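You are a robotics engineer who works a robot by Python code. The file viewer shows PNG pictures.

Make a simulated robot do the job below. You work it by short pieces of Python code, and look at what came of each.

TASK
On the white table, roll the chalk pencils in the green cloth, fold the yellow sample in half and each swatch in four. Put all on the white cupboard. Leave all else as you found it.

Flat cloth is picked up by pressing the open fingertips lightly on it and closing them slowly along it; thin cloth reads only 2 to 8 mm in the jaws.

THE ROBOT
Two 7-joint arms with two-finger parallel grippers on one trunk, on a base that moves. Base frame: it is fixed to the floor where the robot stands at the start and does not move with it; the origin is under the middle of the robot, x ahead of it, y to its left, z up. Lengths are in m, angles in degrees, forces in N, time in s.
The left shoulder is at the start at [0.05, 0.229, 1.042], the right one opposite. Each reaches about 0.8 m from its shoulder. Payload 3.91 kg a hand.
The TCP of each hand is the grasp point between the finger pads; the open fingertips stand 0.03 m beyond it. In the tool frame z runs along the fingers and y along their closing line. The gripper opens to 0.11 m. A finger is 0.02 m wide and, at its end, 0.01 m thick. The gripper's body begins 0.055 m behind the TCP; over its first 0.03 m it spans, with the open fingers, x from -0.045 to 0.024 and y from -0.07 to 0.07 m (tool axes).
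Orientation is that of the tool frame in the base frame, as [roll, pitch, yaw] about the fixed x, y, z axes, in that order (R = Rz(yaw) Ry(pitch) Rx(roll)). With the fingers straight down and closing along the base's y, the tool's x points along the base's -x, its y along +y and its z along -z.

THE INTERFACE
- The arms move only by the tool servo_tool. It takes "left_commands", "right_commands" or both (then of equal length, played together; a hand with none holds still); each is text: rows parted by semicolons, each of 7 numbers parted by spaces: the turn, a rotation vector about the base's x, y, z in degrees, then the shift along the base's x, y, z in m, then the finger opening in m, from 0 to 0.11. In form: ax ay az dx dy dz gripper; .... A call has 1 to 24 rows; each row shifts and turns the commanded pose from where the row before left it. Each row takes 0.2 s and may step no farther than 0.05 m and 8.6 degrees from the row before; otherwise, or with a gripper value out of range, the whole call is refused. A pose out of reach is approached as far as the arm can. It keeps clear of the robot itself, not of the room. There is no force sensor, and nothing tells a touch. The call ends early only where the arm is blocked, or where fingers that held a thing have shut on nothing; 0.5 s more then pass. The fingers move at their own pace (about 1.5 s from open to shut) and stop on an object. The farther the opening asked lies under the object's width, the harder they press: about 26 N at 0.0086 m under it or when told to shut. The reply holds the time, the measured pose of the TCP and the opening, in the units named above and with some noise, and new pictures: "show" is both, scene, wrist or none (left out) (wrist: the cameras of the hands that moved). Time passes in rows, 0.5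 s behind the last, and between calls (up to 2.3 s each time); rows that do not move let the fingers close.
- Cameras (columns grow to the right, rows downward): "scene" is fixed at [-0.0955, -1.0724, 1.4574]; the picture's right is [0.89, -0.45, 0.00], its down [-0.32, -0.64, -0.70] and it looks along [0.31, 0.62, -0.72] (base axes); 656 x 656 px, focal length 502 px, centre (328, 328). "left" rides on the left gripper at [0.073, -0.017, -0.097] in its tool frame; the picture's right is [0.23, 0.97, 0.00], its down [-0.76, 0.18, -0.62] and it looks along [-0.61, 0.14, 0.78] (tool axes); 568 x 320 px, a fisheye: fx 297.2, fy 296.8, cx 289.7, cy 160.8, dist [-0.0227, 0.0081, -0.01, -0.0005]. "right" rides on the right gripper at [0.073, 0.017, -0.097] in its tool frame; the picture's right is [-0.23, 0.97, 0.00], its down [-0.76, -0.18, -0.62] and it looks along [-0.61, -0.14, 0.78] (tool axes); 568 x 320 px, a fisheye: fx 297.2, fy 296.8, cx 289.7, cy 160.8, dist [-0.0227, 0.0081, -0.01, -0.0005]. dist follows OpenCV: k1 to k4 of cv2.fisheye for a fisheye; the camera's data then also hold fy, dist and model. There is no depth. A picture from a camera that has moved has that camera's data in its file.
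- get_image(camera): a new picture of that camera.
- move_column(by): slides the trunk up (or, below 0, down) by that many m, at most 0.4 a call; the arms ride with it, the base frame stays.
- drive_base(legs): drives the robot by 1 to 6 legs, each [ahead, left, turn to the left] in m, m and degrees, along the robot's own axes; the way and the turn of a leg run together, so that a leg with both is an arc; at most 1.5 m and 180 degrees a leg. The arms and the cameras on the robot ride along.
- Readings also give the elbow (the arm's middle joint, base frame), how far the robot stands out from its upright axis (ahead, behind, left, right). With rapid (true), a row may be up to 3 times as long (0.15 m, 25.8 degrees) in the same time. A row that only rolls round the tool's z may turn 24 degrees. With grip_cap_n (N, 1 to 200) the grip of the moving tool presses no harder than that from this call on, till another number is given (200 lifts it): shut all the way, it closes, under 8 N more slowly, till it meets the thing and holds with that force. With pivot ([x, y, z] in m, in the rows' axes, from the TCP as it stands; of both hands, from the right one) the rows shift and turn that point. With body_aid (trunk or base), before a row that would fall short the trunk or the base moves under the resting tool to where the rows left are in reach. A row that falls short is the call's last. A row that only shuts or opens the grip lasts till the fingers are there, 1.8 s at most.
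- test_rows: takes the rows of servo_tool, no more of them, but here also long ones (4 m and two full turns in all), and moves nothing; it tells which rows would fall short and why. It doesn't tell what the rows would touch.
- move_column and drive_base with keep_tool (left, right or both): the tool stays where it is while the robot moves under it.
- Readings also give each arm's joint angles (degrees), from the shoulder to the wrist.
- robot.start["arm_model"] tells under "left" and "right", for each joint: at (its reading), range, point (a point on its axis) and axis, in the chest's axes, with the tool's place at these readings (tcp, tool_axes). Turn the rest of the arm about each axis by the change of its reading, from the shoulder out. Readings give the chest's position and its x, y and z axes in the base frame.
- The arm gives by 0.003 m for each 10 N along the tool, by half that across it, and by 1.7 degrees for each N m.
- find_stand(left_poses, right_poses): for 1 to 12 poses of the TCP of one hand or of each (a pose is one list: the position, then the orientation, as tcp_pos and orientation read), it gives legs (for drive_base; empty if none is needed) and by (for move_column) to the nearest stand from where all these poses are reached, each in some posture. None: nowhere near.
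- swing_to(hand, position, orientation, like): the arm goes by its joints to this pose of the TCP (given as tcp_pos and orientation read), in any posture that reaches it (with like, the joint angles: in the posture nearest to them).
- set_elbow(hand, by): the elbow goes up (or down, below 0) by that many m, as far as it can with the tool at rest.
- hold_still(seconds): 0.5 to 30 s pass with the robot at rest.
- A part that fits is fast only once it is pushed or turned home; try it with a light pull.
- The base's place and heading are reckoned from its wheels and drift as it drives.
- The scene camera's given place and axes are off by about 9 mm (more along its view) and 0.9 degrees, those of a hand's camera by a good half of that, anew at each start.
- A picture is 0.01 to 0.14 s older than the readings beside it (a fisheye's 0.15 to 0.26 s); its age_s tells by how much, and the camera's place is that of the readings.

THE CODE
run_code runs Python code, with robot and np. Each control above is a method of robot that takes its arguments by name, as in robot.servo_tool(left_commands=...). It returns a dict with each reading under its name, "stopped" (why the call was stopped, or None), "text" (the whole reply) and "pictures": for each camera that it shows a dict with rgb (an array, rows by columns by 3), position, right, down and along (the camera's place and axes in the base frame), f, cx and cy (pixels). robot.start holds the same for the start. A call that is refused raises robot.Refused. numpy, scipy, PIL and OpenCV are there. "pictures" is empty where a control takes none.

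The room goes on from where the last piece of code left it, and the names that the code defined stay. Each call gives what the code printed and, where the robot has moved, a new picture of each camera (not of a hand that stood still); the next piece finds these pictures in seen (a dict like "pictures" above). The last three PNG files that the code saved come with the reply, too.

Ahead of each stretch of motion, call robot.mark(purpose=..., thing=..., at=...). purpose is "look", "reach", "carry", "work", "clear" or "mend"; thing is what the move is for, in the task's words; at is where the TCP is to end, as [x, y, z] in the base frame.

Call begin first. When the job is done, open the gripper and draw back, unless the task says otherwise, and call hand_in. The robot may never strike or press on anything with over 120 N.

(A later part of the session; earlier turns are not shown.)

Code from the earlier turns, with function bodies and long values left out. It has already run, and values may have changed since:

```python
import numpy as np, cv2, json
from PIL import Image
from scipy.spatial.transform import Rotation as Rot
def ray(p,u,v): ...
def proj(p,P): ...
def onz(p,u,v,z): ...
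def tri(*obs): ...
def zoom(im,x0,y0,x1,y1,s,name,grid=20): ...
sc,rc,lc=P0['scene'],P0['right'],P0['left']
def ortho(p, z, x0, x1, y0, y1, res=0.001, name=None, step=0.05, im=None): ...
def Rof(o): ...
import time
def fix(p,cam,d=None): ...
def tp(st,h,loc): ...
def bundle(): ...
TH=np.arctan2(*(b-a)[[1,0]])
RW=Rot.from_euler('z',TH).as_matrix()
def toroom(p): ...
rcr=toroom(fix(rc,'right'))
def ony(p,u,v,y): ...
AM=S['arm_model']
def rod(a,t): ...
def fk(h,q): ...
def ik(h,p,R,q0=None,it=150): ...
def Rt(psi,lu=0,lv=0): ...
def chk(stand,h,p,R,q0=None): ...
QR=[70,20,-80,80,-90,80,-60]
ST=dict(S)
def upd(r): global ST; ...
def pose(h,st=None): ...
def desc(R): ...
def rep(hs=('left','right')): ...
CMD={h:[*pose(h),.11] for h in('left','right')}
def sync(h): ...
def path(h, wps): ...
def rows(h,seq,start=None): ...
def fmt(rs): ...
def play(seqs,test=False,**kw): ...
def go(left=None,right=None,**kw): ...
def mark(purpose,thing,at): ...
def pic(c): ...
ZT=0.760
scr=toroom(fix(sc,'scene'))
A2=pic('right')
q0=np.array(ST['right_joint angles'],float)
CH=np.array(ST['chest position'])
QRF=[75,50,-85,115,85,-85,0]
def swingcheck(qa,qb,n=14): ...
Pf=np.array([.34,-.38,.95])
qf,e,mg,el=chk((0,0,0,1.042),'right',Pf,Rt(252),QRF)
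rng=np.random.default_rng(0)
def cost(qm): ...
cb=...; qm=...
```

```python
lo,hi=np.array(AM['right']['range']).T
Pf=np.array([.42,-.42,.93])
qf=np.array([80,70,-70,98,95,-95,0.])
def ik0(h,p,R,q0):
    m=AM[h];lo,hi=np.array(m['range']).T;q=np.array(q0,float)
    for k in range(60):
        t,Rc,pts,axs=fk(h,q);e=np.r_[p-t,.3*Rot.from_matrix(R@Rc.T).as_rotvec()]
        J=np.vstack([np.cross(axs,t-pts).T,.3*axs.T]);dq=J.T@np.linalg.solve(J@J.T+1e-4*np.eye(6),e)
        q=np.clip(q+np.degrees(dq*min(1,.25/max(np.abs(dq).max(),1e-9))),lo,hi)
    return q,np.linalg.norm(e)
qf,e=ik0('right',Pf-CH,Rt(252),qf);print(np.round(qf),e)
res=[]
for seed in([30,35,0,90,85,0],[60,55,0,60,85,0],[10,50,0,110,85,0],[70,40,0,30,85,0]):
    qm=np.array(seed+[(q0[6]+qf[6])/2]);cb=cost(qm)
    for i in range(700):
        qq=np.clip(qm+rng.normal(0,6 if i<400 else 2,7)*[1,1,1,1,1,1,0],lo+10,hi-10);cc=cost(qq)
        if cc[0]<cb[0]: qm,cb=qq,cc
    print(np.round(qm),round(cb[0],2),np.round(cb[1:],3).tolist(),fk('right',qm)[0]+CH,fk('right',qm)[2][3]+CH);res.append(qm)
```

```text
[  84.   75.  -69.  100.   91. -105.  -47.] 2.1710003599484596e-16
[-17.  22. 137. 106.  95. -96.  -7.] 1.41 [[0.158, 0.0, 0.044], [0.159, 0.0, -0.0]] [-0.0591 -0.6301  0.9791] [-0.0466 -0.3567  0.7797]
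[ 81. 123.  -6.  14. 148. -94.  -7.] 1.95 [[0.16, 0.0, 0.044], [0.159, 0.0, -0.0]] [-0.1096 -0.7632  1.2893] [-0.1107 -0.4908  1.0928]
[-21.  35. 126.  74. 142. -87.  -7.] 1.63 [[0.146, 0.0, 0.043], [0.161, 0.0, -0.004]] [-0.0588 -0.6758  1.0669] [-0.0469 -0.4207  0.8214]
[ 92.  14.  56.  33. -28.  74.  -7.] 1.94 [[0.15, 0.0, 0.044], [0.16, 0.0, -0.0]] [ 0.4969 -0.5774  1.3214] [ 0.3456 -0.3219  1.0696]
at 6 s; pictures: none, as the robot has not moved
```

```python
def swing(h,q,purpose,thing):
    t,R,_,_=fk(h,q);C=np.array(ST['chest axes']).T;P=C@t+np.array(ST['chest position'])
    U,_,Vt=np.linalg.svd(C@R);o=Rot.from_matrix(U@Vt).as_euler('xyz',degrees=True)
    mark(purpose,thing,RW.T@P)
    try:
        r=upd(robot.swing_to(hand=h,position=[float(x) for x in P],orientation=[float(x) for x in o],like=[float(x) for x in q]));sync(h);rep([h]);return True
    except robot.Refused as e: print('refused',e);return False
ok=swing('right',qf,'carry','pink chalk pencil')
if not ok:
    def prof(qa,qb):
        for s_ in np.linspace(0,1,6):
            t,R,pts,_=fk('right',qa+(qb-qa)*s_);print('   ',np.round(RW.T@(t+CH),2),np.round(RW.T@(pts[3]+CH),2),np.round(RW.T@R[:,2],1))
    for qm in([15,40,15,100,88,0,-7],[20,45,30,90,88,-10,-7],[10,35,20,95,88,-30,-7],[30,45,20,70,88,-20,-7]):
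        qm=np.array(qm,float);print(qm,np.round(swingcheck(q0,qm),3),np.round(swingcheck(qm,qf),3));prof(q0,qm);prof(qm,qf)
```

```text
refused it found no way there; nothing moved
[ 15.  40.  15. 100.  88.   0.  -7.] [0.369 0.    0.044] [ 0.207  0.    -0.051]
    [ 0.09 -0.59  0.92] [ 0.34 -0.42  1.07] [ 0. -0. -1.]
    [ 0.05 -0.65  1.06] [ 0.35 -0.41  1.02] [-0.6 -0.4 -0.7]
    [ 0.13 -0.65  1.24] [ 0.35 -0.39  0.97] [-0.7 -0.7  0. ]
    [ 0.32 -0.59  1.34] [ 0.33 -0.39  0.92] [-0.3 -0.6  0.7]
    [ 0.53 -0.46  1.28] [ 0.29 -0.38  0.87] [ 0.3 -0.3  0.9]
    [ 0.66 -0.32  1.07] [ 0.24 -0.38  0.82] [0.8 0.1 0.5]
    [ 0.66 -0.32  1.07] [ 0.24 -0.38  0.82] [0.8 0.1 0.5]
    [ 0.67 -0.18  1.08] [ 0.29 -0.39  0.87] [0.7 0.6 0.3]
    [ 0.64 -0.11  1.04] [ 0.31 -0.41  0.92] [ 0.6  0.8 -0.1]
    [ 0.61 -0.12  0.99] [ 0.32 -0.42  0.97] [ 0.4  0.7 -0.6]
    [ 0.57 -0.19  0.94] [ 0.31 -0.44  1.01] [ 0.3  0.4 -0.9]
    [ 0.52 -0.29  0.93] [ 0.29 -0.46  1.04] [-0. -0. -1.]
[ 20.  45.  30.  90.  88. -10.  -7.] [0.343 0.    0.044] [ 0.213  0.    -0.028]
    [ 0.09 -0.59  0.92] [ 0.34 -0.42  1.07] [ 0. -0. -1.]
    [ 0.04 -0.66  1.05] [ 0.34 -0.41  1.03] [-0.6 -0.4 -0.7]
    [ 0.1  -0.69  1.21] [ 0.34 -0.4   0.98] [-0.8 -0.7 -0. ]
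    [ 0.28 -0.66  1.33] [ 0.33 -0.4   0.93] [-0.4 -0.7  0.6]
    [ 0.49 -0.57  1.3 ] [ 0.3  -0.4   0.89] [ 0.3 -0.4  0.9]
    [ 0.65 -0.46  1.13] [ 0.26 -0.4   0.85] [ 0.8 -0.   0.5]
    [ 0.65 -0.46  1.13] [ 0.26 -0.4   0.85] [ 0.8 -0.   0.5]
    [ 0.68 -0.3   1.14] [ 0.29 -0.41  0.89] [0.8 0.5 0.3]
    [ 0.67 -0.19  1.1 ] [ 0.31 -0.42  0.94] [ 0.7  0.7 -0.1]
    [ 0.63 -0.17  1.03] [ 0.32 -0.43  0.98] [ 0.5  0.7 -0.6]
    [ 0.58 -0.21  0.97] [ 0.31 -0.45  1.02] [ 0.3  0.4 -0.9]
    [ 0.52 -0.29  0.93] [ 0.29 -0.46  1.04] [-0. -0. -1.]
[ 10.  35.  20.  95.  88. -30.  -7.] [0.424 0.    0.001] [ 0.18   0.    -0.055]
    [ 0.09 -0.59  0.92] [ 0.34 -0.42  1.07] [ 0. -0. -1.]
    [ 0.05 -0.66  1.07] [ 0.35 -0.4   1.02] [-0.6 -0.5 -0.6]
    [ 0.16 -0.67  1.26] [ 0.35 -0.39  0.96] [-0.7 -0.7  0.2]
    [ 0.39 -0.59  1.33] [ 0.33 -0.38  0.9 ] [-0.1 -0.5  0.8]
    [ 0.61 -0.44  1.21] [ 0.28 -0.37  0.85] [ 0.7 -0.1  0.7]
    [ 0.67 -0.29  0.94] [ 0.22 -0.37  0.8 ] [0.9 0.4 0.1]
    [ 0.67 -0.29  0.94] [ 0.22 -0.37  0.8 ] [0.9 0.4 0.1]
    [ 0.66 -0.17  0.97] [ 0.28 -0.38  0.85] [ 0.7  0.7 -0.1]
    [ 0.63 -0.11  0.97] [ 0.31 -0.4   0.9 ] [ 0.4  0.8 -0.4]
    [ 0.59 -0.13  0.95] [ 0.32 -0.42  0.96] [ 0.3  0.6 -0.7]
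    [ 0.56 -0.2   0.93] [ 0.31 -0.44  1.01] [ 0.2  0.3 -0.9]
    [ 0.52 -0.29  0.93] [ 0.29 -0.46  1.04] [-0. -0. -1.]
[ 30.  45.  20.  70.  88. -20.  -7.] [0.392 0.    0.044] [ 0.187  0.    -0.022]
    [ 0.09 -0.59  0.92] [ 0.34 -0.42  1.07] [ 0. -0. -1.]
    [ 0.06 -0.68  1.06] [ 0.34 -0.41  1.03] [-0.6 -0.4 -0.7]
    [ 0.15 -0.72  1.24] [ 0.35 -0.4   0.99] [-0.7 -0.7  0.1]
    [ 0.37 -0.68  1.33] [ 0.34 -0.4   0.95] [-0.2 -0.7  0.7]
    [ 0.6  -0.59  1.26] [ 0.32 -0.39  0.91] [ 0.5 -0.4  0.7]
    [ 0.74 -0.46  1.03] [ 0.29 -0.39  0.87] [1.  0.  0.3]
    [ 0.74 -0.46  1.03] [ 0.29 -0.39  0.87] [1.  0.  0.3]
    [ 0.74 -0.32  1.08] [ 0.31 -0.4   0.91] [0.9 0.5 0.1]
    [ 0.71 -0.23  1.06] [ 0.32 -0.41  0.95] [ 0.7  0.7 -0.3]
    [ 0.65 -0.2   1.02] [ 0.32 -0.43  0.99] [ 0.5  0.6 -0.6]
    [ 0.59 -0.23  0.97] [ 0.31 -0.45  1.02] [ 0.3  0.3 -0.9]
    [ 0.52 -0.29  0.93] [ 0.29 -0.46  1.04] [-0. -0. -1.]
at 6 s; pictures: scene
```

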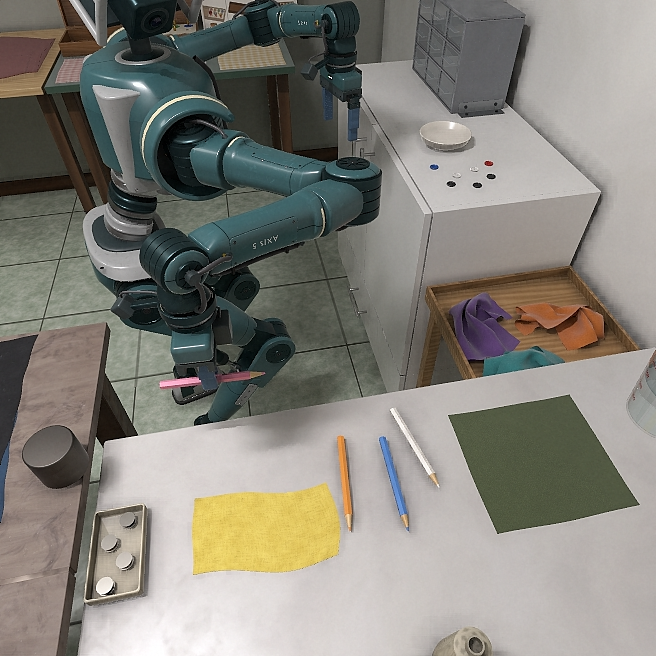

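```python
Pf=np.array([.35,-.42,.95])
qf,e=ik0('right',Pf-CH,Rt(252),[80,70,-75,105,95,-95,-30]);print(np.round(qf),e)
def plen(qa,qb,n=8):
    T=np.array([fk('right',qa+(qb-qa)*s_)[0] for s_ in np.linspace(0,1,n)]);return np.linalg.norm(np.diff(T,axis=0),axis=1).sum()
def cost2(Q):
    QQ=[q0]+list(Q)+[qf];c=0;info=[]
    for a,b in zip(QQ[:-1],QQ[1:]):
        x=swingcheck(a,b,7);c+=plen(a,b,6)+.002*np.linalg.norm(b-a)+20*(max(x[0]-.15,0)+max(x[1]-.02,0)+max(.03-x[2],0));info.append(np.round(x,3).tolist())
    return c,info
t0=time.time();sols=[]
for seed in([[30,40,90,110,88,0,0],[10,40,0,95,88,-60,0]],[[20,45,60,90,88,30,0],[20,45,-20,80,88,-30,0]],[[-10,25,130,105,90,-60,0],[20,50,10,100,90,-90,0]]):
    Q=np.array(seed,float);Q[:,6]=[q0[6]*2/3+qf[6]/3,q0[6]/3+qf[6]*2/3];cb=cost2(Q)
    for i in range(1000):
        D=rng.normal(0,8 if i<600 else 3,(2,7))*(rng.random((2,7))<.4);D[:,6]=0
        QQ=np.clip(Q+D,lo+10,hi-10);cc=cost2(QQ)
        if cc[0]<cb[0]: Q,cb=QQ,cc
    print(np.round(Q),cb,[np.round(RW.T@(fk('right',q)[0]+CH),2) for q in Q],time.time()-t0);sols.append(Q)
```

```text
[  88.   86.  -69.  114.   97. -107.  -44.] 2.7770053577395805e-16
[[  24.  -10.   98.  134.   92.   -6.    8.]
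 [  -9.   72.   56.  103.  102. -105.  -18.]] (np.float64(1.762040992759932), [[0.062, 0.0, 0.033], [0.138, 0.0, 0.033], [0.055, 0.0, 0.04]]) [array([ 0.2 , -0.58,  0.98]), array([ 0.47, -0.38,  1.04])] 11.088035345077515
[[  12.   -2.   87.  134.   87.   11.    8.]
 [  -8.   73.   56.  109.   95. -105.  -18.]] (np.float64(1.783008684781832), [[0.071, 0.0, 0.03], [0.133, 0.0, 0.03], [0.053, 0.0, 0.041]]) [array([ 0.2 , -0.58,  1.04]), array([ 0.47, -0.37,  1.04])] 22.473209381103516
[[  26.  -13.   96.  134.   96.  -15.    8.]
 [ -14.   73.   58.   96.  108. -105.  -18.]] (np.float64(1.7609346242791302), [[0.081, 0.0, 0.03], [0.114, 0.0, 0.03], [0.049, 0.0, 0.041]]) [array([ 0.25, -0.56,  0.99]), array([ 0.47, -0.39,  1.03])] 33.952276945114136
at 6 s; pictures: none, as the robot has not moved
```

```python
Q=sols[0]
print(swingcheck(q0,Q[1]),swingcheck(Q[0],qf))
def cost1(qm): return cost2([qm])
qm=Q[1].copy();cb=cost1(qm)
for i in range(900):
    D=rng.normal(0,8 if i<600 else 3,7)*(rng.random(7)<.5);D[6]=0
    qq=np.clip(qm+D,lo+8,hi-8);cc=cost1(qq)
    if cc[0]<cb[0]: qm,cb=qq,cc
print(np.round(qm),cb)
prof(q0,qm);prof(qm,qf)
print();prof(q0,Q[0]);prof(Q[0],Q[1]);prof(Q[1],qf)
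```

```text
(np.float64(0.46695279693425334), 0, np.float64(0.04427773734826043)) (np.float64(0.4023402985871925), 0, np.float64(-0.0822524089738113))
[ 75. 120.  -2.  10. 156. -97. -18.] (np.float64(2.43719149602935), [[0.151, 0.0, 0.044], [0.15, 0.0, 0.048]])
    [ 0.09 -0.59  0.92] [ 0.34 -0.42  1.07] [ 0. -0. -1.]
    [-0.02 -0.76  1.11] [ 0.28 -0.46  1.06] [-0.6 -0.6 -0.5]
    [ 0.01 -0.83  1.34] [ 0.23 -0.49  1.06] [-0.5 -0.7  0.4]
    [ 0.13 -0.82  1.44] [ 0.16 -0.51  1.07] [ 0.  -0.5  0.9]
    [ 0.18 -0.79  1.39] [ 0.1  -0.52  1.08] [ 0.5 -0.1  0.9]
    [ 0.11 -0.75  1.31] [ 0.04 -0.5   1.1 ] [0.7 0.2 0.7]
    [ 0.11 -0.75  1.31] [ 0.04 -0.5   1.1 ] [0.7 0.2 0.7]
    [ 0.27 -0.69  1.28] [ 0.08 -0.51  1.09] [0.9 0.5 0.2]
    [ 0.39 -0.59  1.21] [ 0.12 -0.52  1.08] [ 0.7  0.6 -0.3]
    [ 0.46 -0.49  1.12] [ 0.16 -0.51  1.07] [ 0.4  0.6 -0.7]
    [ 0.48 -0.39  1.03] [ 0.19 -0.51  1.06] [ 0.1  0.3 -0.9]
    [ 0.45 -0.31  0.95] [ 0.23 -0.49  1.05] [-0. -0. -1.]

    [ 0.09 -0.59  0.92] [ 0.34 -0.42  1.07] [ 0. -0. -1.]
    [ 0.09 -0.61  0.94] [ 0.38 -0.36  1.02] [-0.4 -0.3 -0.9]
    [ 0.1  -0.63  0.96] [ 0.39 -0.3   0.95] [-0.7 -0.5 -0.5]
    [ 0.13 -0.63  0.99] [ 0.36 -0.25  0.87] [-0.7 -0.7 -0.1]
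    [ 0.16 -0.61  1.  ] [ 0.3  -0.19  0.8 ] [-0.4 -0.8  0.3]
    [ 0.2  -0.58  0.98] [ 0.22 -0.14  0.76] [ 0.  -0.9  0.5]
    [ 0.2  -0.58  0.98] [ 0.22 -0.14  0.76] [ 0.  -0.9  0.5]
    [ 0.29 -0.57  1.08] [ 0.21 -0.23  0.75] [ 0.4 -0.5  0.7]
    [ 0.38 -0.52  1.14] [ 0.2  -0.32  0.77] [ 0.7 -0.1  0.7]
    [ 0.45 -0.44  1.14] [ 0.19 -0.4   0.82] [0.9 0.4 0.3]
    [ 0.48 -0.39  1.09] [ 0.18 -0.46  0.88] [ 0.8  0.6 -0.3]
    [ 0.47 -0.38  1.04] [ 0.19 -0.5   0.96] [ 0.4  0.5 -0.8]
    [ 0.47 -0.38  1.04] [ 0.19 -0.5   0.96] [ 0.4  0.5 -0.8]
    [ 0.48 -0.33  1.02] [ 0.22 -0.49  0.98] [ 0.3  0.5 -0.8]
    [ 0.48 -0.3   1.01] [ 0.24 -0.49  1.  ] [ 0.2  0.4 -0.9]
    [ 0.48 -0.29  0.99] [ 0.25 -0.49  1.02] [ 0.1  0.2 -1. ]
    [ 0.47 -0.29  0.97] [ 0.24 -0.49  1.04] [ 0.1  0.1 -1. ]
    [ 0.45 -0.31  0.95] [ 0.23 -0.49  1.05] [-0. -0. -1.]
at 6 s; pictures: none, as the robot has not moved
```

```python
qf,e=ik0('right',np.array([.38,-.35,.95])-CH,Rt(252),[75,70,-70,110,90,-95,-30]);print(np.round(qf),e,swingcheck(Q[1],qf))
for q in(Q[0],Q[1],qf):
    if not swing('right',q,'carry','pink chalk pencil'): break
```

```text
[  84.   74.  -65.  114.   97. -108.  -31.] 1.374204095689267e-16 (np.float64(0.02553796837776524), np.float64(1.1102230246251565e-16), np.float64(-0.0023618509671579913))
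refused it found no way there; nothing moved
at 6 s; pictures: scene
```

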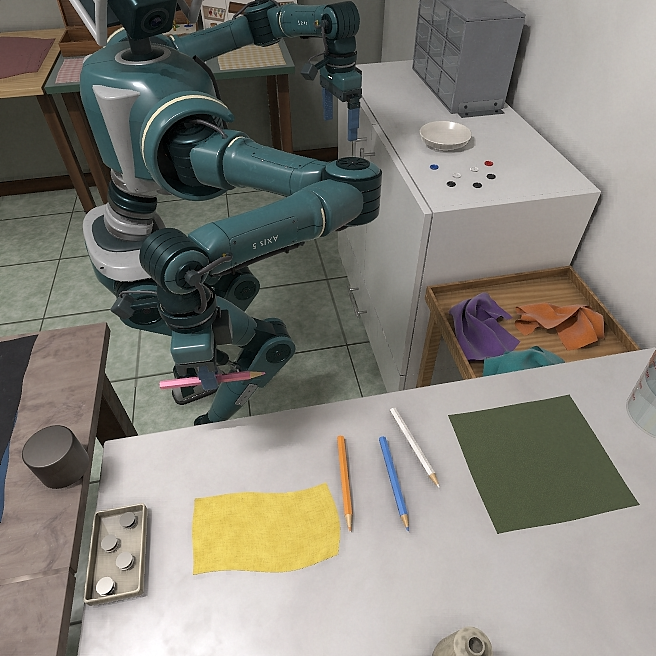

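```python
lo2=lo+12;lo2[1]=18;hi2=hi-14
Pf=np.array([.36,-.39,.95]);qf,e=ik0('right',Pf-CH,Rt(252),[75,70,-70,110,90,-95,-30])
Q=np.clip(sols[0].copy(),lo2,hi2);cb=cost2(Q)
for i in range(1800):
    D=rng.normal(0,8 if i<1100 else 3,(2,7))*(rng.random((2,7))<.4);D[:,6]=0
    QQ=np.clip(Q+D,lo2,hi2);cc=cost2(QQ)
    if cc[0]<cb[0]: Q,cb=QQ,cc
print(np.round(Q),np.round(qf),cb);prof(q0,Q[0]);prof(Q[0],Q[1]);prof(Q[1],qf)
```

```text
[[  22.   18.   89.  128.  105.  -16.    8.]
 [  14.   68.   49.  108.  108. -103.  -18.]] [  83.   82.  -64.  115.   97. -108.  -38.] (np.float64(1.9507398350492058), [[0.128, 0.0, 0.044], [0.112, 0.0, 0.109], [0.06, 0.0, 0.025]])
    [ 0.09 -0.59  0.92] [ 0.34 -0.42  1.07] [ 0. -0. -1.]
    [ 0.05 -0.63  0.96] [ 0.36 -0.39  1.02] [-0.5 -0.3 -0.8]
    [ 0.05 -0.66  1.03] [ 0.37 -0.36  0.96] [-0.7 -0.6 -0.4]
    [ 0.08 -0.66  1.11] [ 0.35 -0.33  0.89] [-0.7 -0.7  0.2]
    [ 0.15 -0.63  1.16] [ 0.31 -0.31  0.83] [-0.4 -0.7  0.6]
    [ 0.23 -0.58  1.17] [ 0.25 -0.29  0.78] [ 0.1 -0.5  0.9]
    [ 0.23 -0.58  1.17] [ 0.25 -0.29  0.78] [ 0.1 -0.5  0.9]
    [ 0.31 -0.52  1.23] [ 0.25 -0.34  0.8 ] [ 0.3 -0.1  0.9]
    [ 0.37 -0.44  1.25] [ 0.24 -0.38  0.83] [0.6 0.3 0.8]
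    [ 0.42 -0.38  1.22] [ 0.24 -0.42  0.86] [0.7 0.6 0.4]
    [ 0.45 -0.34  1.17] [ 0.23 -0.45  0.9 ] [ 0.7  0.8 -0.1]
    [ 0.45 -0.33  1.11] [ 0.23 -0.48  0.95] [ 0.5  0.7 -0.6]
    [ 0.45 -0.33  1.11] [ 0.23 -0.48  0.95] [ 0.5  0.7 -0.6]
    [ 0.46 -0.28  1.09] [ 0.25 -0.47  0.97] [ 0.4  0.6 -0.7]
    [ 0.47 -0.26  1.06] [ 0.26 -0.47  0.99] [ 0.3  0.5 -0.8]
    [ 0.47 -0.25  1.02] [ 0.27 -0.47  1.02] [ 0.2  0.3 -0.9]
    [ 0.46 -0.26  0.99] [ 0.26 -0.48  1.03] [ 0.1  0.2 -1. ]
    [ 0.45 -0.28  0.95] [ 0.25 -0.48  1.05] [-0. -0. -1.]
at 6 s; pictures: none, as the robot has not moved
```

```python
for q in(Q[0],Q[1],qf):
    if not swing('right',q,'carry','pink chalk pencil'): break
```

```text
refused it found no way there; nothing moved
at 6 s; pictures: scene
```

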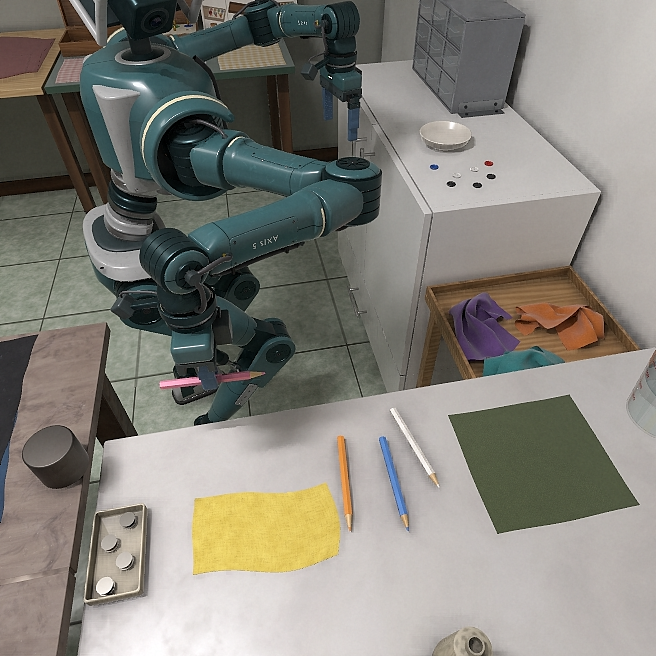

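```python
ok=swing('right',q0+(Q[0]-q0)*.35,'carry','pink chalk pencil')
```

```text
right [ 0.0449 -0.6519  1.0129] [-164.4   52.9   45.1] w 0.0118 q [86.0, 40.1, 77.7, 115.7, 83.3, 45.8, 25.0] elbow [ 0.38 -0.35  1.03] off cmd [0. 0. 0.]
at 8 s; pictures: scene, right
```

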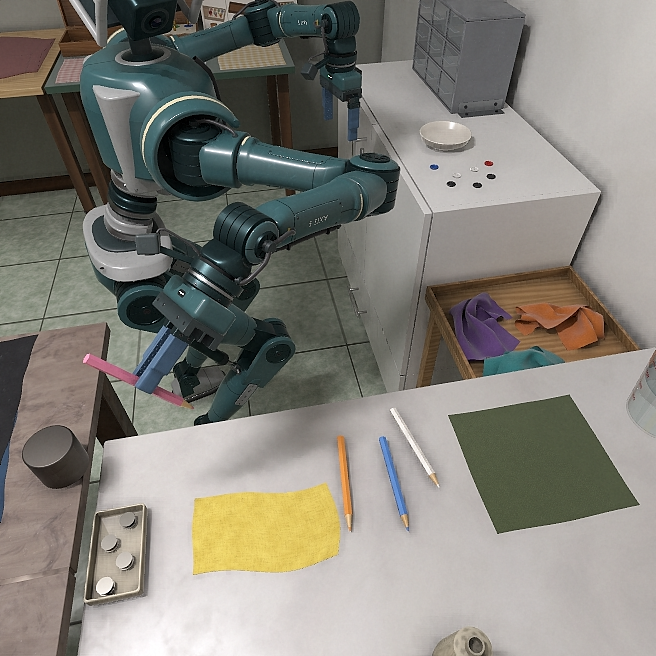

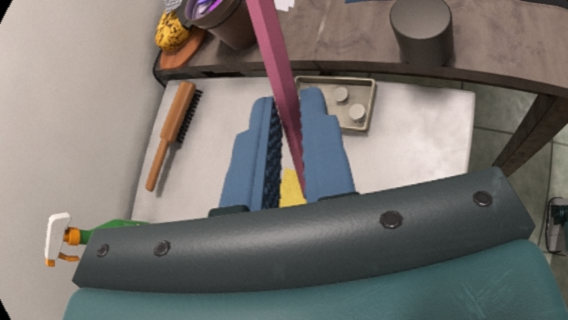

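```python
A3=pic('right')
qfu=qf.copy();qfu[4]-=180;qfu[5]*=-1;qfu[6]+=180
for n,q in(('final',qf),('final unflipped',qfu),('Q1',Q[1]),('half',(Q[0]+Q[1])/2),('Q0',Q[0])):
    print(n)
    if swing('right',q,'carry','pink chalk pencil'): break
```

```text
final
refused it found no way there; nothing moved
final unflipped
refused it found no way there; nothing moved
Q1
refused it found no way there; nothing moved
half
refused it found no way there; nothing moved
Q0
refused it found no way there; nothing moved
at 8 s; pictures: scene
```

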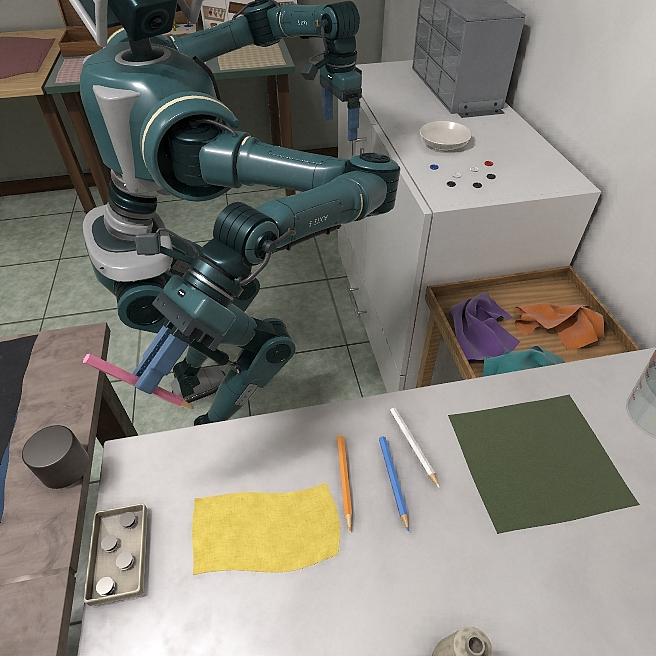

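```python
def B2R(p): return RW.T@np.array(p,float)
def jpath(h,QQ,n):
    out=[]
    for a,b in zip(QQ[:-1],QQ[1:]):
        for s_ in np.linspace(0,1,n+1)[1:]:
            t,R,_,_=fk(h,np.array(a)+(np.array(b)-np.array(a))*s_);U,_,Vt=np.linalg.svd(R);out.append((RW.T@(t+CH),RW.T@U@Vt,0))
    return out
def tst(h,seq):
    r=robot.test_rows(**{h+'_commands':fmt(rows(h,seq))});return r
q1=np.array(ST['right_joint angles'],float)
endc=[(B2R([.42,-.26,.95]),RW.T@Rt(252),0)]
r=tst('right',[(B2R(Pf),RW.T@Rt(252),0)]+endc);print(r)
r=tst('right',[(B2R(Pf),RW.T@Rt(100),0),(B2R([.42,-.26,.95]),RW.T@Rt(100),0)]);print(r['text'])
r=tst('right',jpath('right',[q1,Q[0],Q[1],qf],6)+endc);print(r['text'])
r=tst('right',jpath('right',[q1,sols[0][0],sols[0][1],qf],6)+endc);print(r['text'])
```

```text
{'stopped': None, 'text': "right hand would fall short: row 2 (row 2: the arm would meet the robot's body; short by 0.06 m and 0.0 degrees; another posture of the arm reaches the last pose; with body_aid the robot looks for a place from which the rows are in reach)", 'right hand would fall short': "row 2 (row 2: the arm would meet the robot's body; short by 0.06 m and 0.0 degrees; another posture of the arm reaches the last pose; with body_aid the robot looks for a place from which the rows are in reach)", 'pictures': {}}
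right hand would fall short: row 1, 2 (row 1: the arm would meet the robot's body; short by 0.062 m and 11.0 degrees; another posture of the arm reaches the last pose; with body_aid the robot looks for a place from which the rows are in reach)
every row is in reach
every row is in reach
at 8 s; pictures: scene
```

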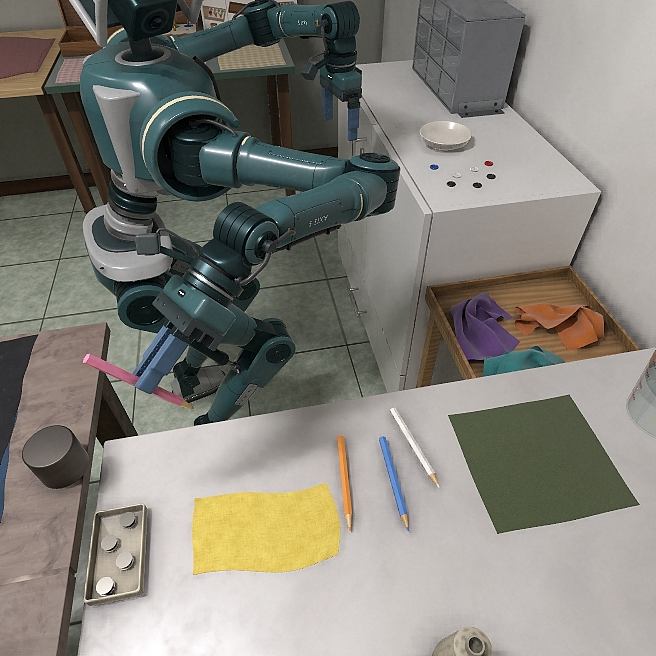

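```python
def resample(h,seq,da=8.0,dd=.04):
    p,R,_=CMD[h];out=[];acc=0;pp,RR=p,R
    for i,(P,Rr,g) in enumerate(seq):
        if i+1<len(seq):
            Pn,Rn,_=seq[i+1]
            if np.linalg.norm(Pn-pp)<dd and np.degrees(Rot.from_matrix(Rn@RR.T).magnitude())<da: continue
        out.append((P,Rr,g));pp,RR=P,Rr
    return out
seq=resample('right',jpath('right',[q1,sols[0][0],sols[0][1],qf],120));print(len(seq))
r=play({'right':seq+endc},test=True,rapid=True)
if 'every row' in r['text']:
    mark('carry','pink chalk pencil',seq[-1][0])
    r=play({'right':seq});print(r['text']);rep()
```

```text
48
every row is in reach
clock: 18.6
left_tcp_pos: [0.4112, -0.0686, 0.9803]
left_orientation: [179.7, 0.0, -179.8]
left_gripper_width: 0.1098
left_joint angles: [100.0, 1.5, -78.5, 82.3, -81.5, 103.2, -97.0]
left_elbow: [0.355, 0.217, 1.1001]
right_tcp_pos: [0.3599, -0.3899, 0.9493]
right_orientation: [-180.0, -0.1, -108.1]
right_gripper_width: 0.0118
right_joint angles: [-30.6, 100.5, 43.7, 114.9, 103.5, -97.5, -39.7]
right_elbow: [0.098, -0.531, 1.0961]
right joints allow a turn about the tool's z of: [210.0, -130.0]
trunk travel left (down, up): [-0.262, 0.241]
robot x, y, heading: [0.0003, 0.0013, -0.3]
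stands out: [0.46, 0.3, 0.3, 0.6]
chest position: [0.0, -0.0003, 1.0428]
chest axes: [[1.0, 0.0, 0.0], [0.0, 1.0, 0.0001], [0.0, -0.0001, 1.0]]
left [0.4144 0.0455 0.9803] [-164.1    0.1   -0.3] w 0.1098 q [100.0, 1.5, -78.5, 82.3, -81.5, 103.2, -97.0] elbow [0.28 0.31 1.1 ] off cmd [-0.1 -0.1  0. ]
right [ 0.4522 -0.2777  0.9493] [-92.4   0.    0.1] w 0.0118 q [-30.6, 100.5, 43.7, 114.9, 103.5, -97.5, -39.7] elbow [ 0.24 -0.48  1.1 ] off cmd [-0.1  0.1 -0.7]
at 19 s; pictures: scene, right
```

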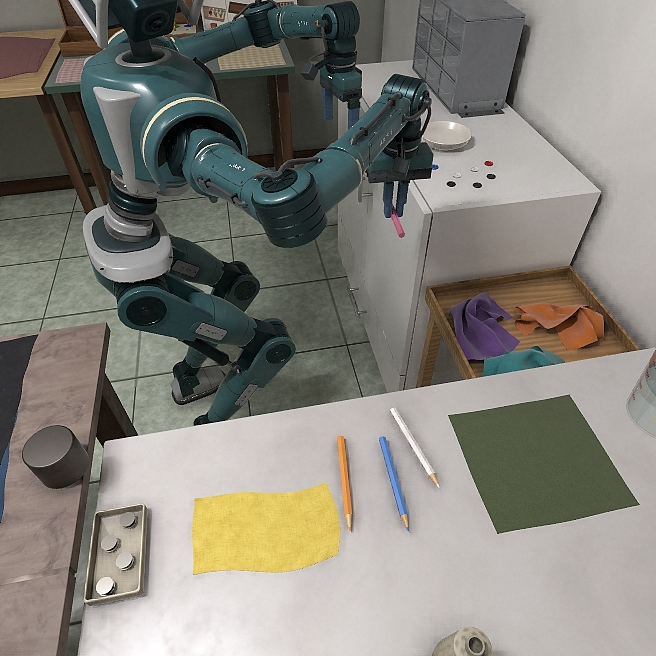

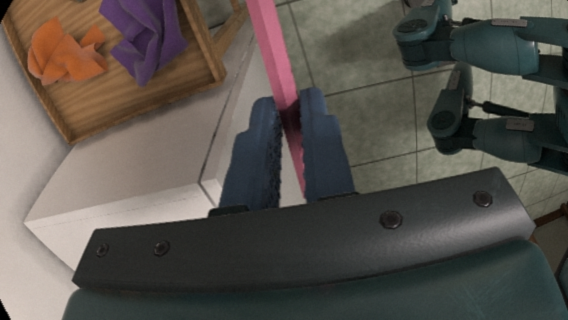

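```python
A4=pic('right')
zoom(A4['rgb'],0,0,260,180,5,'a.png',10)
zoom(sc['rgb'],420,255,650,385,6,'b.png',10)
for z in(.38,.42):
    print('knees',z,[RW@onz(A4,*uv,z) for uv in[(393,35),(400,68),(427,122),(440,153),(430,5)]])
print('tray',tri((scr,427,287),(A4,226,83)),tri((scr,571,266),(A4,69,143)))
```

```text
knees 0.38 [array([ 0.2039, -0.191 ,  0.38  ]), array([ 0.2207, -0.1038,  0.38  ]), array([0.2024, 0.0865, 0.38  ]), array([0.1911, 0.2206, 0.38  ]), array([ 0.0863, -0.2225,  0.38  ])]
knees 0.42 [array([ 0.2111, -0.2065,  0.42  ]), array([ 0.2269, -0.1245,  0.42  ]), array([0.2096, 0.0543, 0.42  ]), array([0.1991, 0.1803, 0.42  ]), array([ 0.1005, -0.2362,  0.42  ])]
tray (array([ 0.5764, -0.2032,  0.6497]), [0.003403535918844948, 0.0034035359188450496]) (array([ 0.9659, -0.1947,  0.6396]), [0.003527396003962467, 0.0035273960039626986])
at 19 s; pictures: a.png, b.png
```

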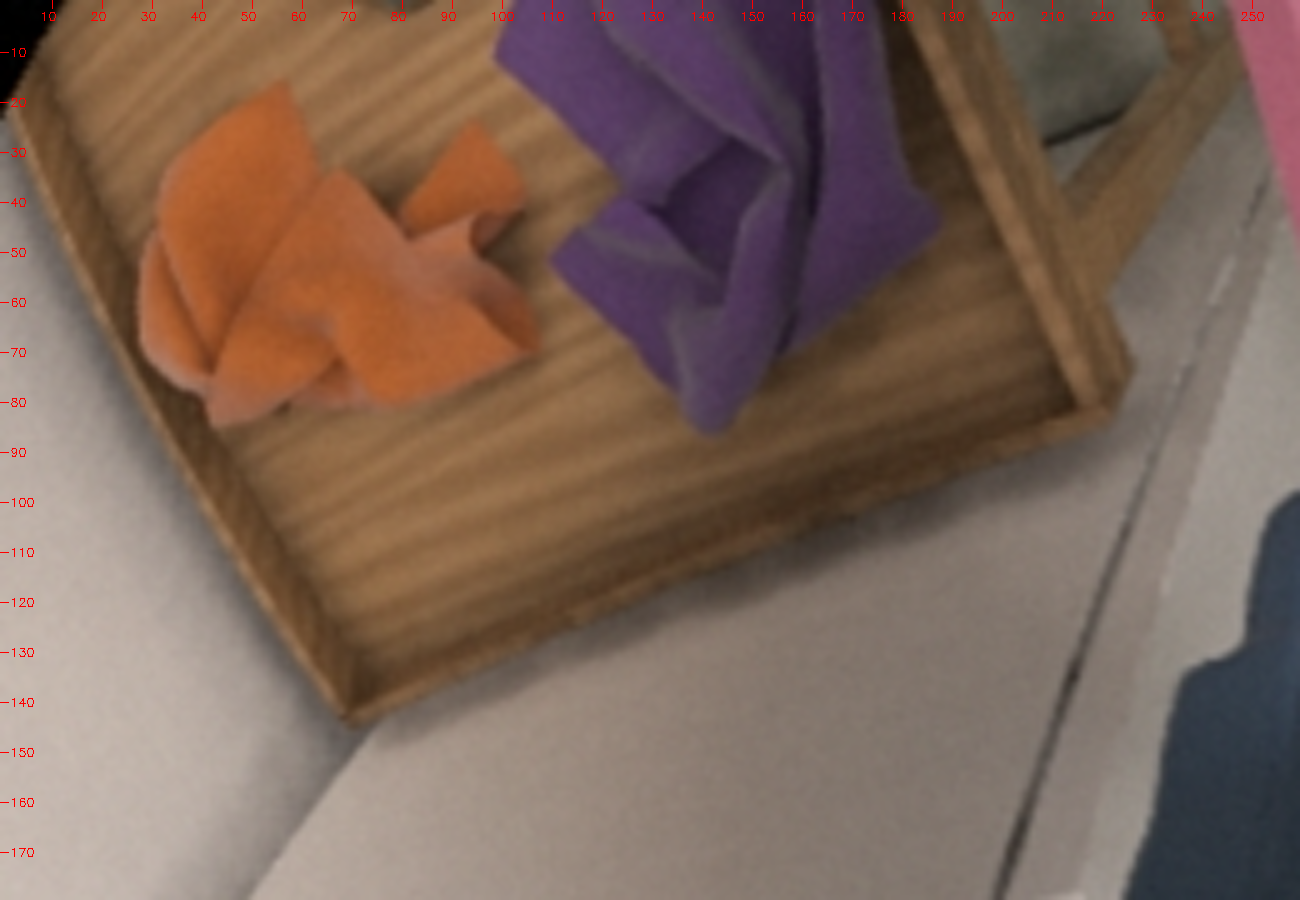

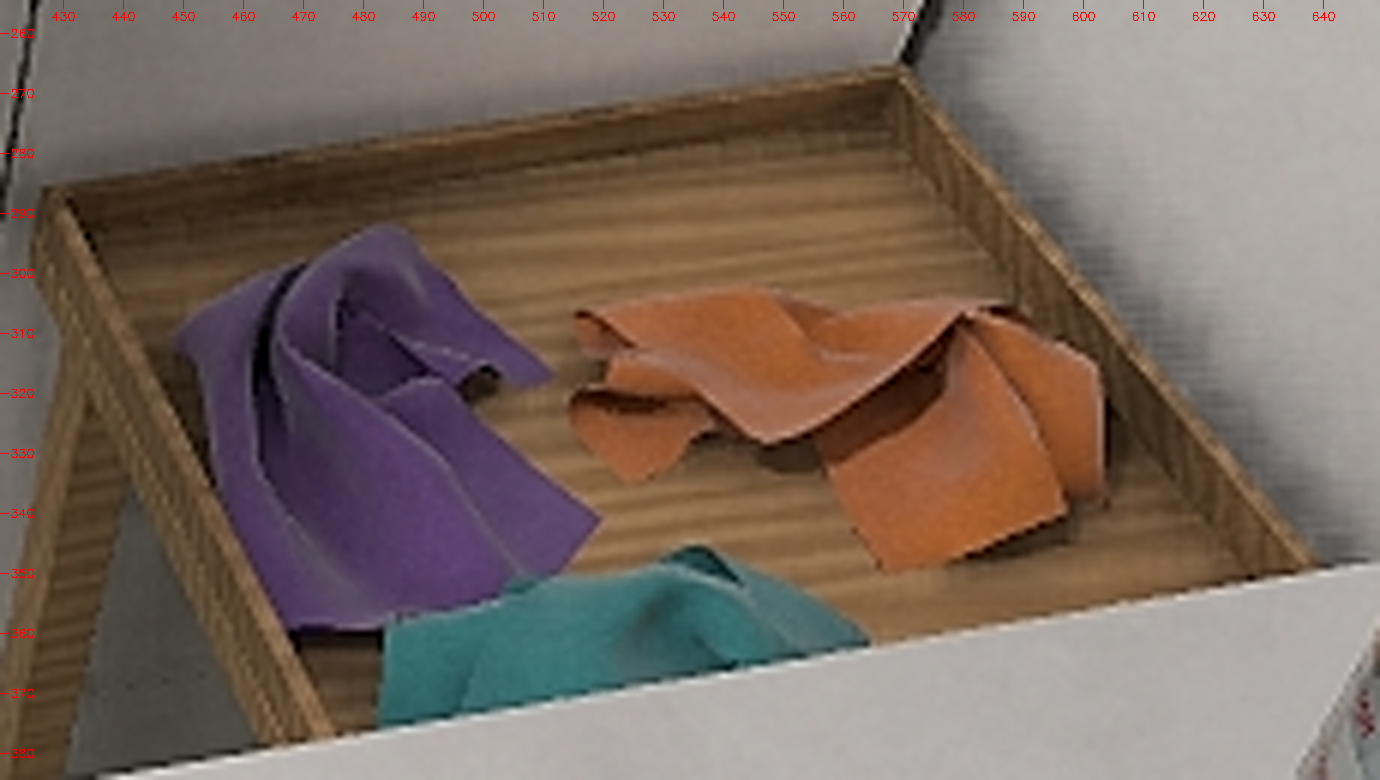

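```python
def BP(p,R): return [float(x) for x in RW@np.array(p)]+[float(x) for x in Rot.from_matrix(RW@R).as_euler('xyz',degrees=True)]
LP=[BP((.64,-.815,.79),Rt(0)),BP((.64,-.65,.79),Rt(0)),BP((.385,-.675,.79),Rt(100)),BP((.335,-.73,.79),Rt(90)),BP((.88,-.42,.66),Rt(160))]
RP=[BP((.49,-.815,.79),Rt(180)),BP((.56,-.72,.79),Rt(180)),BP((.06,-.75,.79),Rt(90))]
for a,b in((LP,RP),(LP[:4],RP[2:]),(LP[:2],RP[:1])):
    r=robot.find_stand(left_poses=a,right_poses=b);print(r['text'])
print(onz(rcr,292,88,0),onz(rcr,371,93,0))
```

```text
legs: None
by: None
legs: [[0.15, -0.45, 0.0], [0.0, 0.0, -90.0]]
by: 0.0
legs: None
by: None
[ 0.6017 -0.523   0.    ] [ 0.6019 -0.2199  0.    ]
at 19 s; pictures: scene
```

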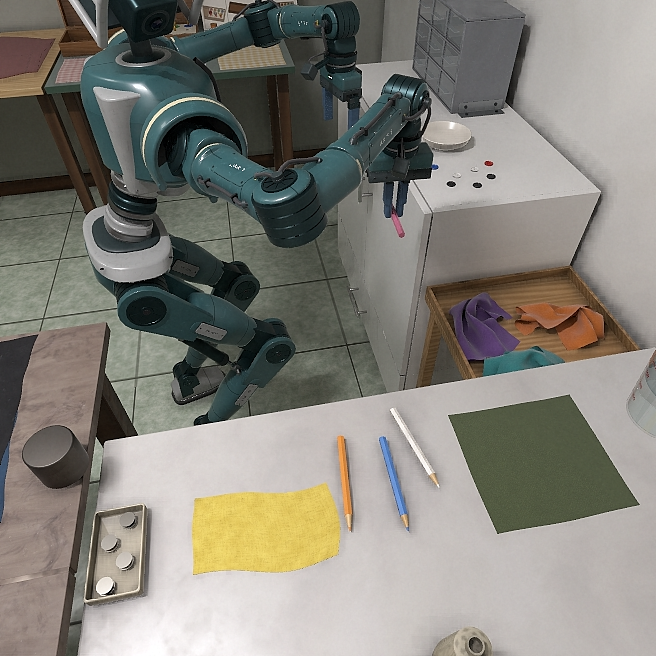

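```python
X,e=tri((scr,49,441),(A3,420,19));print('cylinder top',X,e)
print('brush',onz(A3,190,85,ZT+.02),onz(A3,150,188,ZT+.01))
if X[2]<.88:
    mark('carry','pink chalk pencil',(0.02,-0.80,.95))
    r=upd(robot.drive_base(legs=[[0.17,0,-89.5]]));print(r['text'])
```

```text
cylinder top [-0.129  -0.6364  0.8741] [0.00046407708118507594, 0.000464077081185038]
brush [-0.0813 -1.0701  0.78  ] [ 0.1398 -1.112   0.77  ]
clock: 22.8
left_tcp_pos: [0.0536, -0.5212, 0.9801]
left_orientation: [179.7, 0.0, 91.8]
left_gripper_width: 0.1098
left_joint angles: [100.0, 1.5, -78.5, 82.2, -81.5, 103.2, -97.0]
left_elbow: [0.338, -0.4569, 1.1008]
right_tcp_pos: [-0.2698, -0.479, 0.9495]
right_orientation: [-179.9, 0.0, 163.3]
right_gripper_width: 0.0118
right_joint angles: [-30.6, 100.4, 43.7, 114.7, 103.5, -97.5, -39.8]
right_elbow: [-0.4179, -0.22, 1.0951]
trunk travel left (down, up): [-0.263, 0.24]
robot x, y, heading: [0.1117, -0.1073, -88.6]
stands out: [0.46, 0.3, 0.3, 0.6]
chest position: [0.1109, -0.108, 1.0427]
chest axes: [[0.027, -0.9996, -0.0001], [0.9996, 0.027, -0.0001], [0.0001, -0.0001, 1.0]]
at 23 s; pictures: scene, right, left
```

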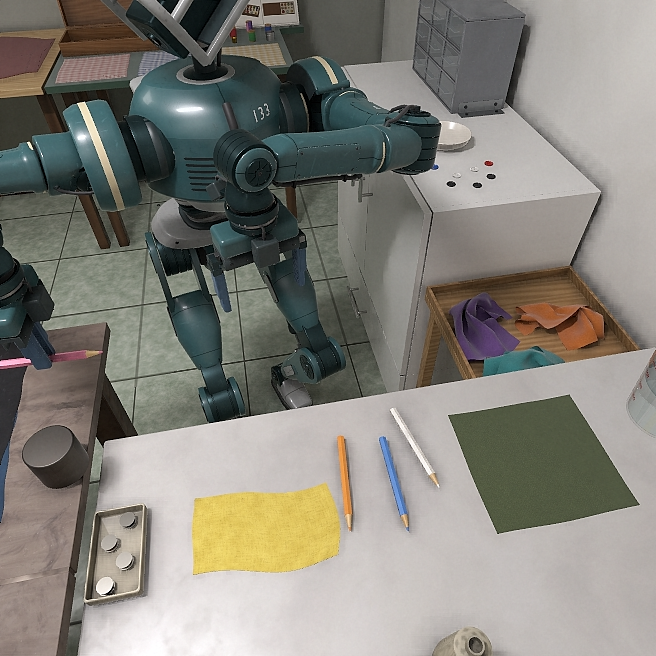

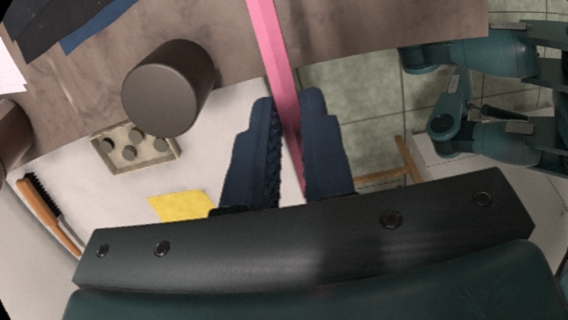

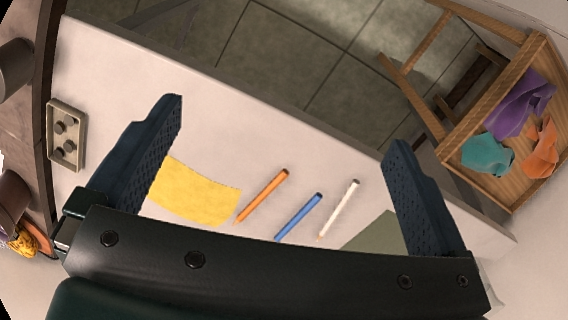

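```python
A5=pic('left');A6=pic('right')
def base():
    x,y,h=ST['robot x, y, heading'];p=RW.T@np.array([x,y,0]);return p[0],p[1],h-np.degrees(TH)
def leg_to(u,v):
    bu,bv,h=base();c,s_=np.cos(np.radians(h)),np.sin(np.radians(h));du,dv=u-bu,v-bv
    return [float(du*c+dv*s_),float(-du*s_+dv*c),0.]
print(base(),leg_to(.275,-.355))
mark('carry','pink chalk pencil',(0.01,-0.82,.95))
r=upd(robot.drive_base(legs=[leg_to(.275,-.355)]));print(r['text']);sync('left');sync('right');print(base());rep()
A7=pic('left');A8=pic('right');B2=pic('scene')
ortho(A7,ZT+.003,-0.1,0.9,-1.1,-0.4,0.001,'a.png',0.1)
ortho(B2,ZT+.003,-0.1,0.9,-1.1,-0.4,0.001,'b.png',0.1);
```

```text
(np.float64(0.13661625579317832), np.float64(-0.07298067314743585), np.float64(-72.86221390095801)) [0.31027497642144697, 0.04913654837026102, 0.0]
clock: 25.1
left_tcp_pos: [0.1142, -0.8329, 0.98]
left_orientation: [179.7, 0.0, 91.9]
left_gripper_width: 0.1098
left_joint angles: [100.0, 1.5, -78.5, 82.3, -81.5, 103.2, -97.0]
left_elbow: [0.398, -0.7679, 1.0999]
right_tcp_pos: [-0.2091, -0.7911, 0.9494]
right_orientation: [-179.9, 0.0, 163.5]
right_gripper_width: 0.0118
right_joint angles: [-30.6, 100.5, 43.7, 114.7, 103.5, -97.5, -39.8]
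right_elbow: [-0.358, -0.533, 1.095]
trunk travel left (down, up): [-0.263, 0.24]
robot x, y, heading: [0.1753, -0.4175, -88.1]
stands out: [0.46, 0.3, 0.3, 0.6]
chest position: [0.1706, -0.4195, 1.0425]
chest axes: [[0.0298, -0.9996, -0.0002], [0.9996, 0.0298, 0.0], [0.0, -0.0002, 1.0]]
(np.float64(0.281969269702847), np.float64(-0.35430166658264967), np.float64(-72.36221390095801))
left [ 0.3358 -0.7707  0.98  ] [107.6  -0.3  -0.1] w 0.1098 q [100.0, 1.5, -78.5, 82.3, -81.5, 103.2, -97.0] elbow [ 0.59 -0.63  1.1 ] off cmd [0. 0. 0.]
right [ 0.0133 -0.8182  0.9494] [179.2   0.    0.1] w 0.0118 q [-30.6, 100.5, 43.7, 114.7, 103.5, -97.5, -39.8] elbow [-0.2  -0.61  1.1 ] off cmd [0. 0. 0.]
at 25 s; pictures: scene, right, left, a.png, b.png
```

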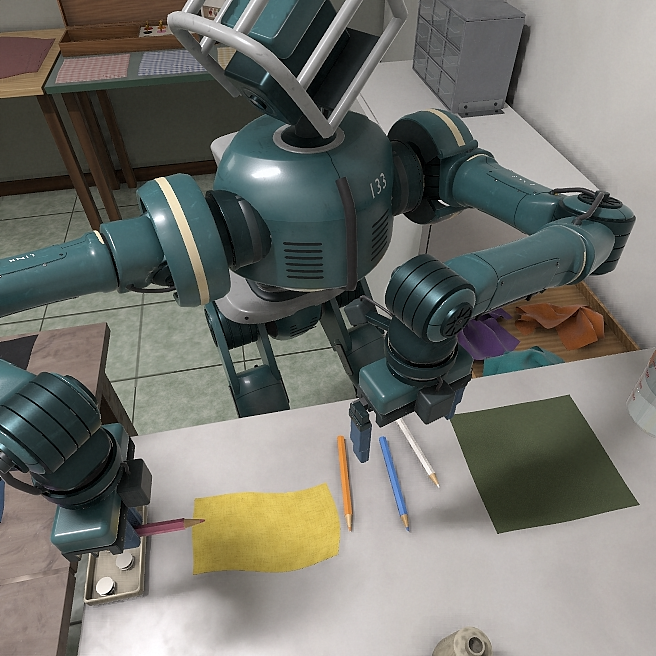

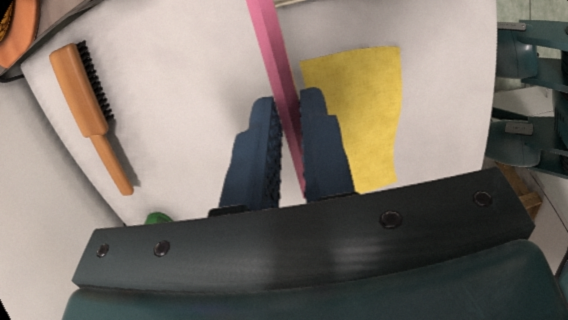

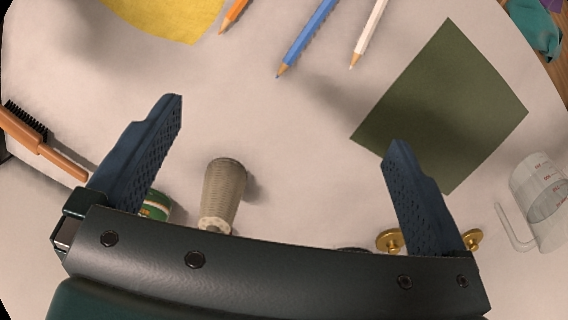

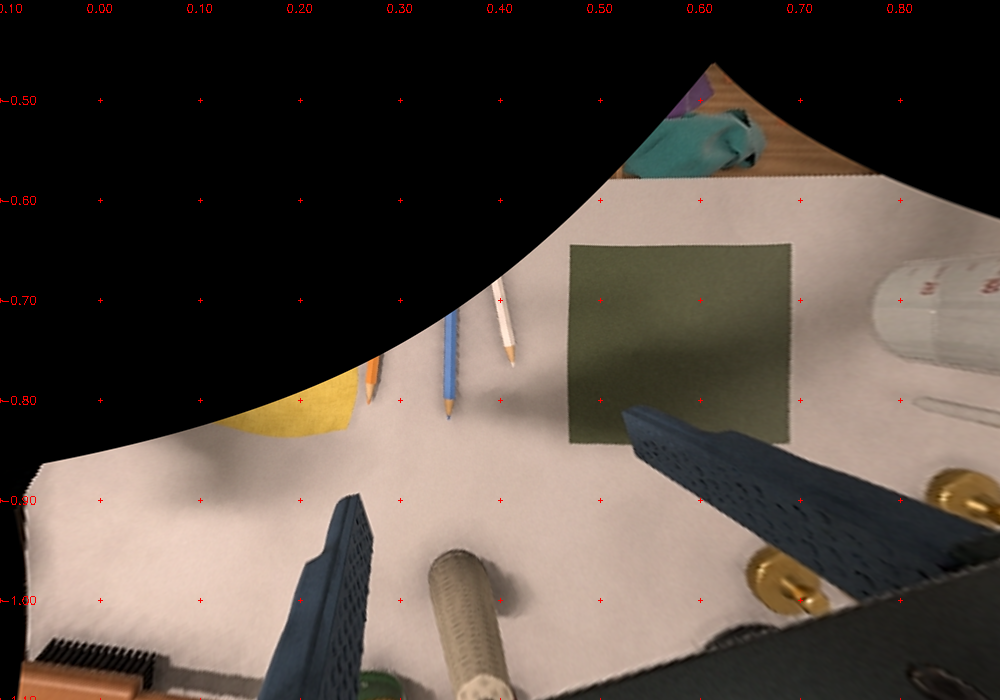

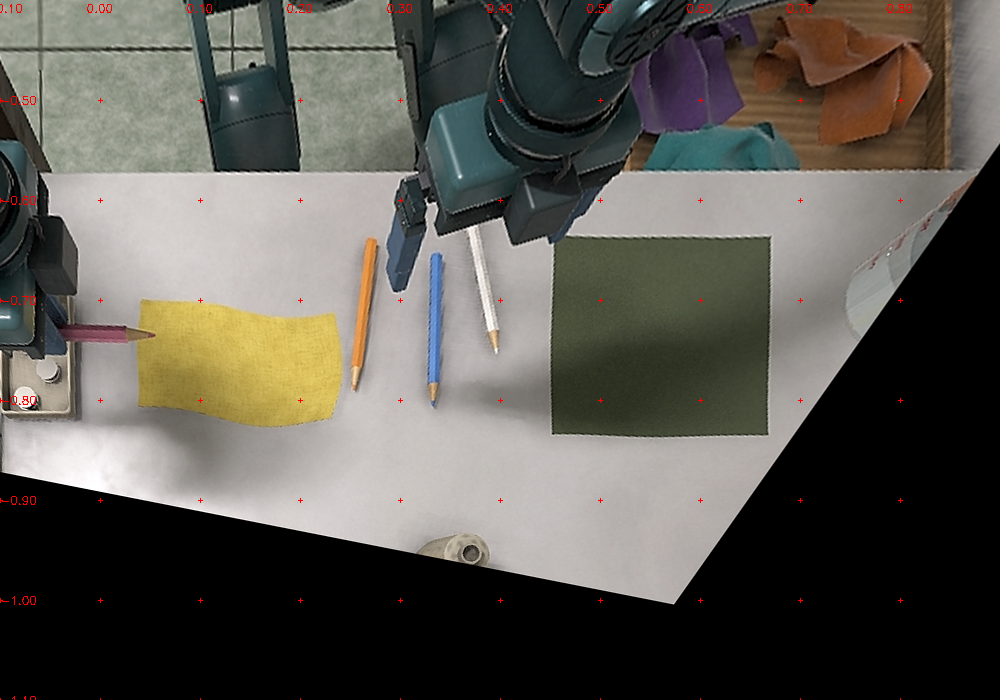

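```python
def corner(im,uv,w=4):
    g=cv2.cvtColor(im,cv2.COLOR_RGB2LAB).astype(np.float32)
    best=None
    for ch in(0,2):
        G=g[...,ch];x,y=int(uv[0]),int(uv[1]);sd=G[max(y-4,0):y+5,max(x-4,0):x+5].std()
        if best is None or sd>best[0]: best=(sd,G)
    c=cv2.cornerSubPix(np.ascontiguousarray(best[1]),np.array([[uv]],np.float32),(w,w),(-1,-1),(3,40,.01));return tuple(float(x) for x in c[0,0])
def tiles(L,name,r=12,s=10):
    T=[]
    for im,uv in L:
        M=np.array([[s,0,-(uv[0]-r)*s],[0,s,-(uv[1]-r)*s]],float);t=cv2.warpAffine(im,M,(2*r*s,2*r*s),flags=cv2.INTER_CUBIC)
        cv2.drawMarker(t,(r*s,r*s),(255,0,0),0,12,1);cv2.putText(t,'%.1f %.1f'%tuple(uv),(2,12),0,.45,(255,0,0),1);T.append(t)
    while len(T)%5: T.append(T[0]*0)
    Image.fromarray(np.vstack([np.hstack(T[i:i+5]) for i in range(0,len(T),5)])).save(name)
gs=[corner(sc['rgb'],p) for p in[(448,415),(569,395),(639,505),(497.5,533)]]
gl=[corner(A7['rgb'],p) for p in[(448,17),(528,112),(448,195),(349,138)]]
yr=[corner(A8['rgb'],p) for p in[(400,46),(300,61)]];yl=corner(A7['rgb'],(191,45))
tiles([(sc['rgb'],p) for p in gs]+[(A7['rgb'],p) for p in gl+[yl,(219,35),(276.5,78.5),(350,70)]]+[(A8['rgb'],p) for p in yr+[(396,181)]]+[(B2['rgb'],p) for p in[(359,462),(367,459),(204.5,520.5)]],'a.png')
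```

```text
at 25 s; pictures: a.png
```

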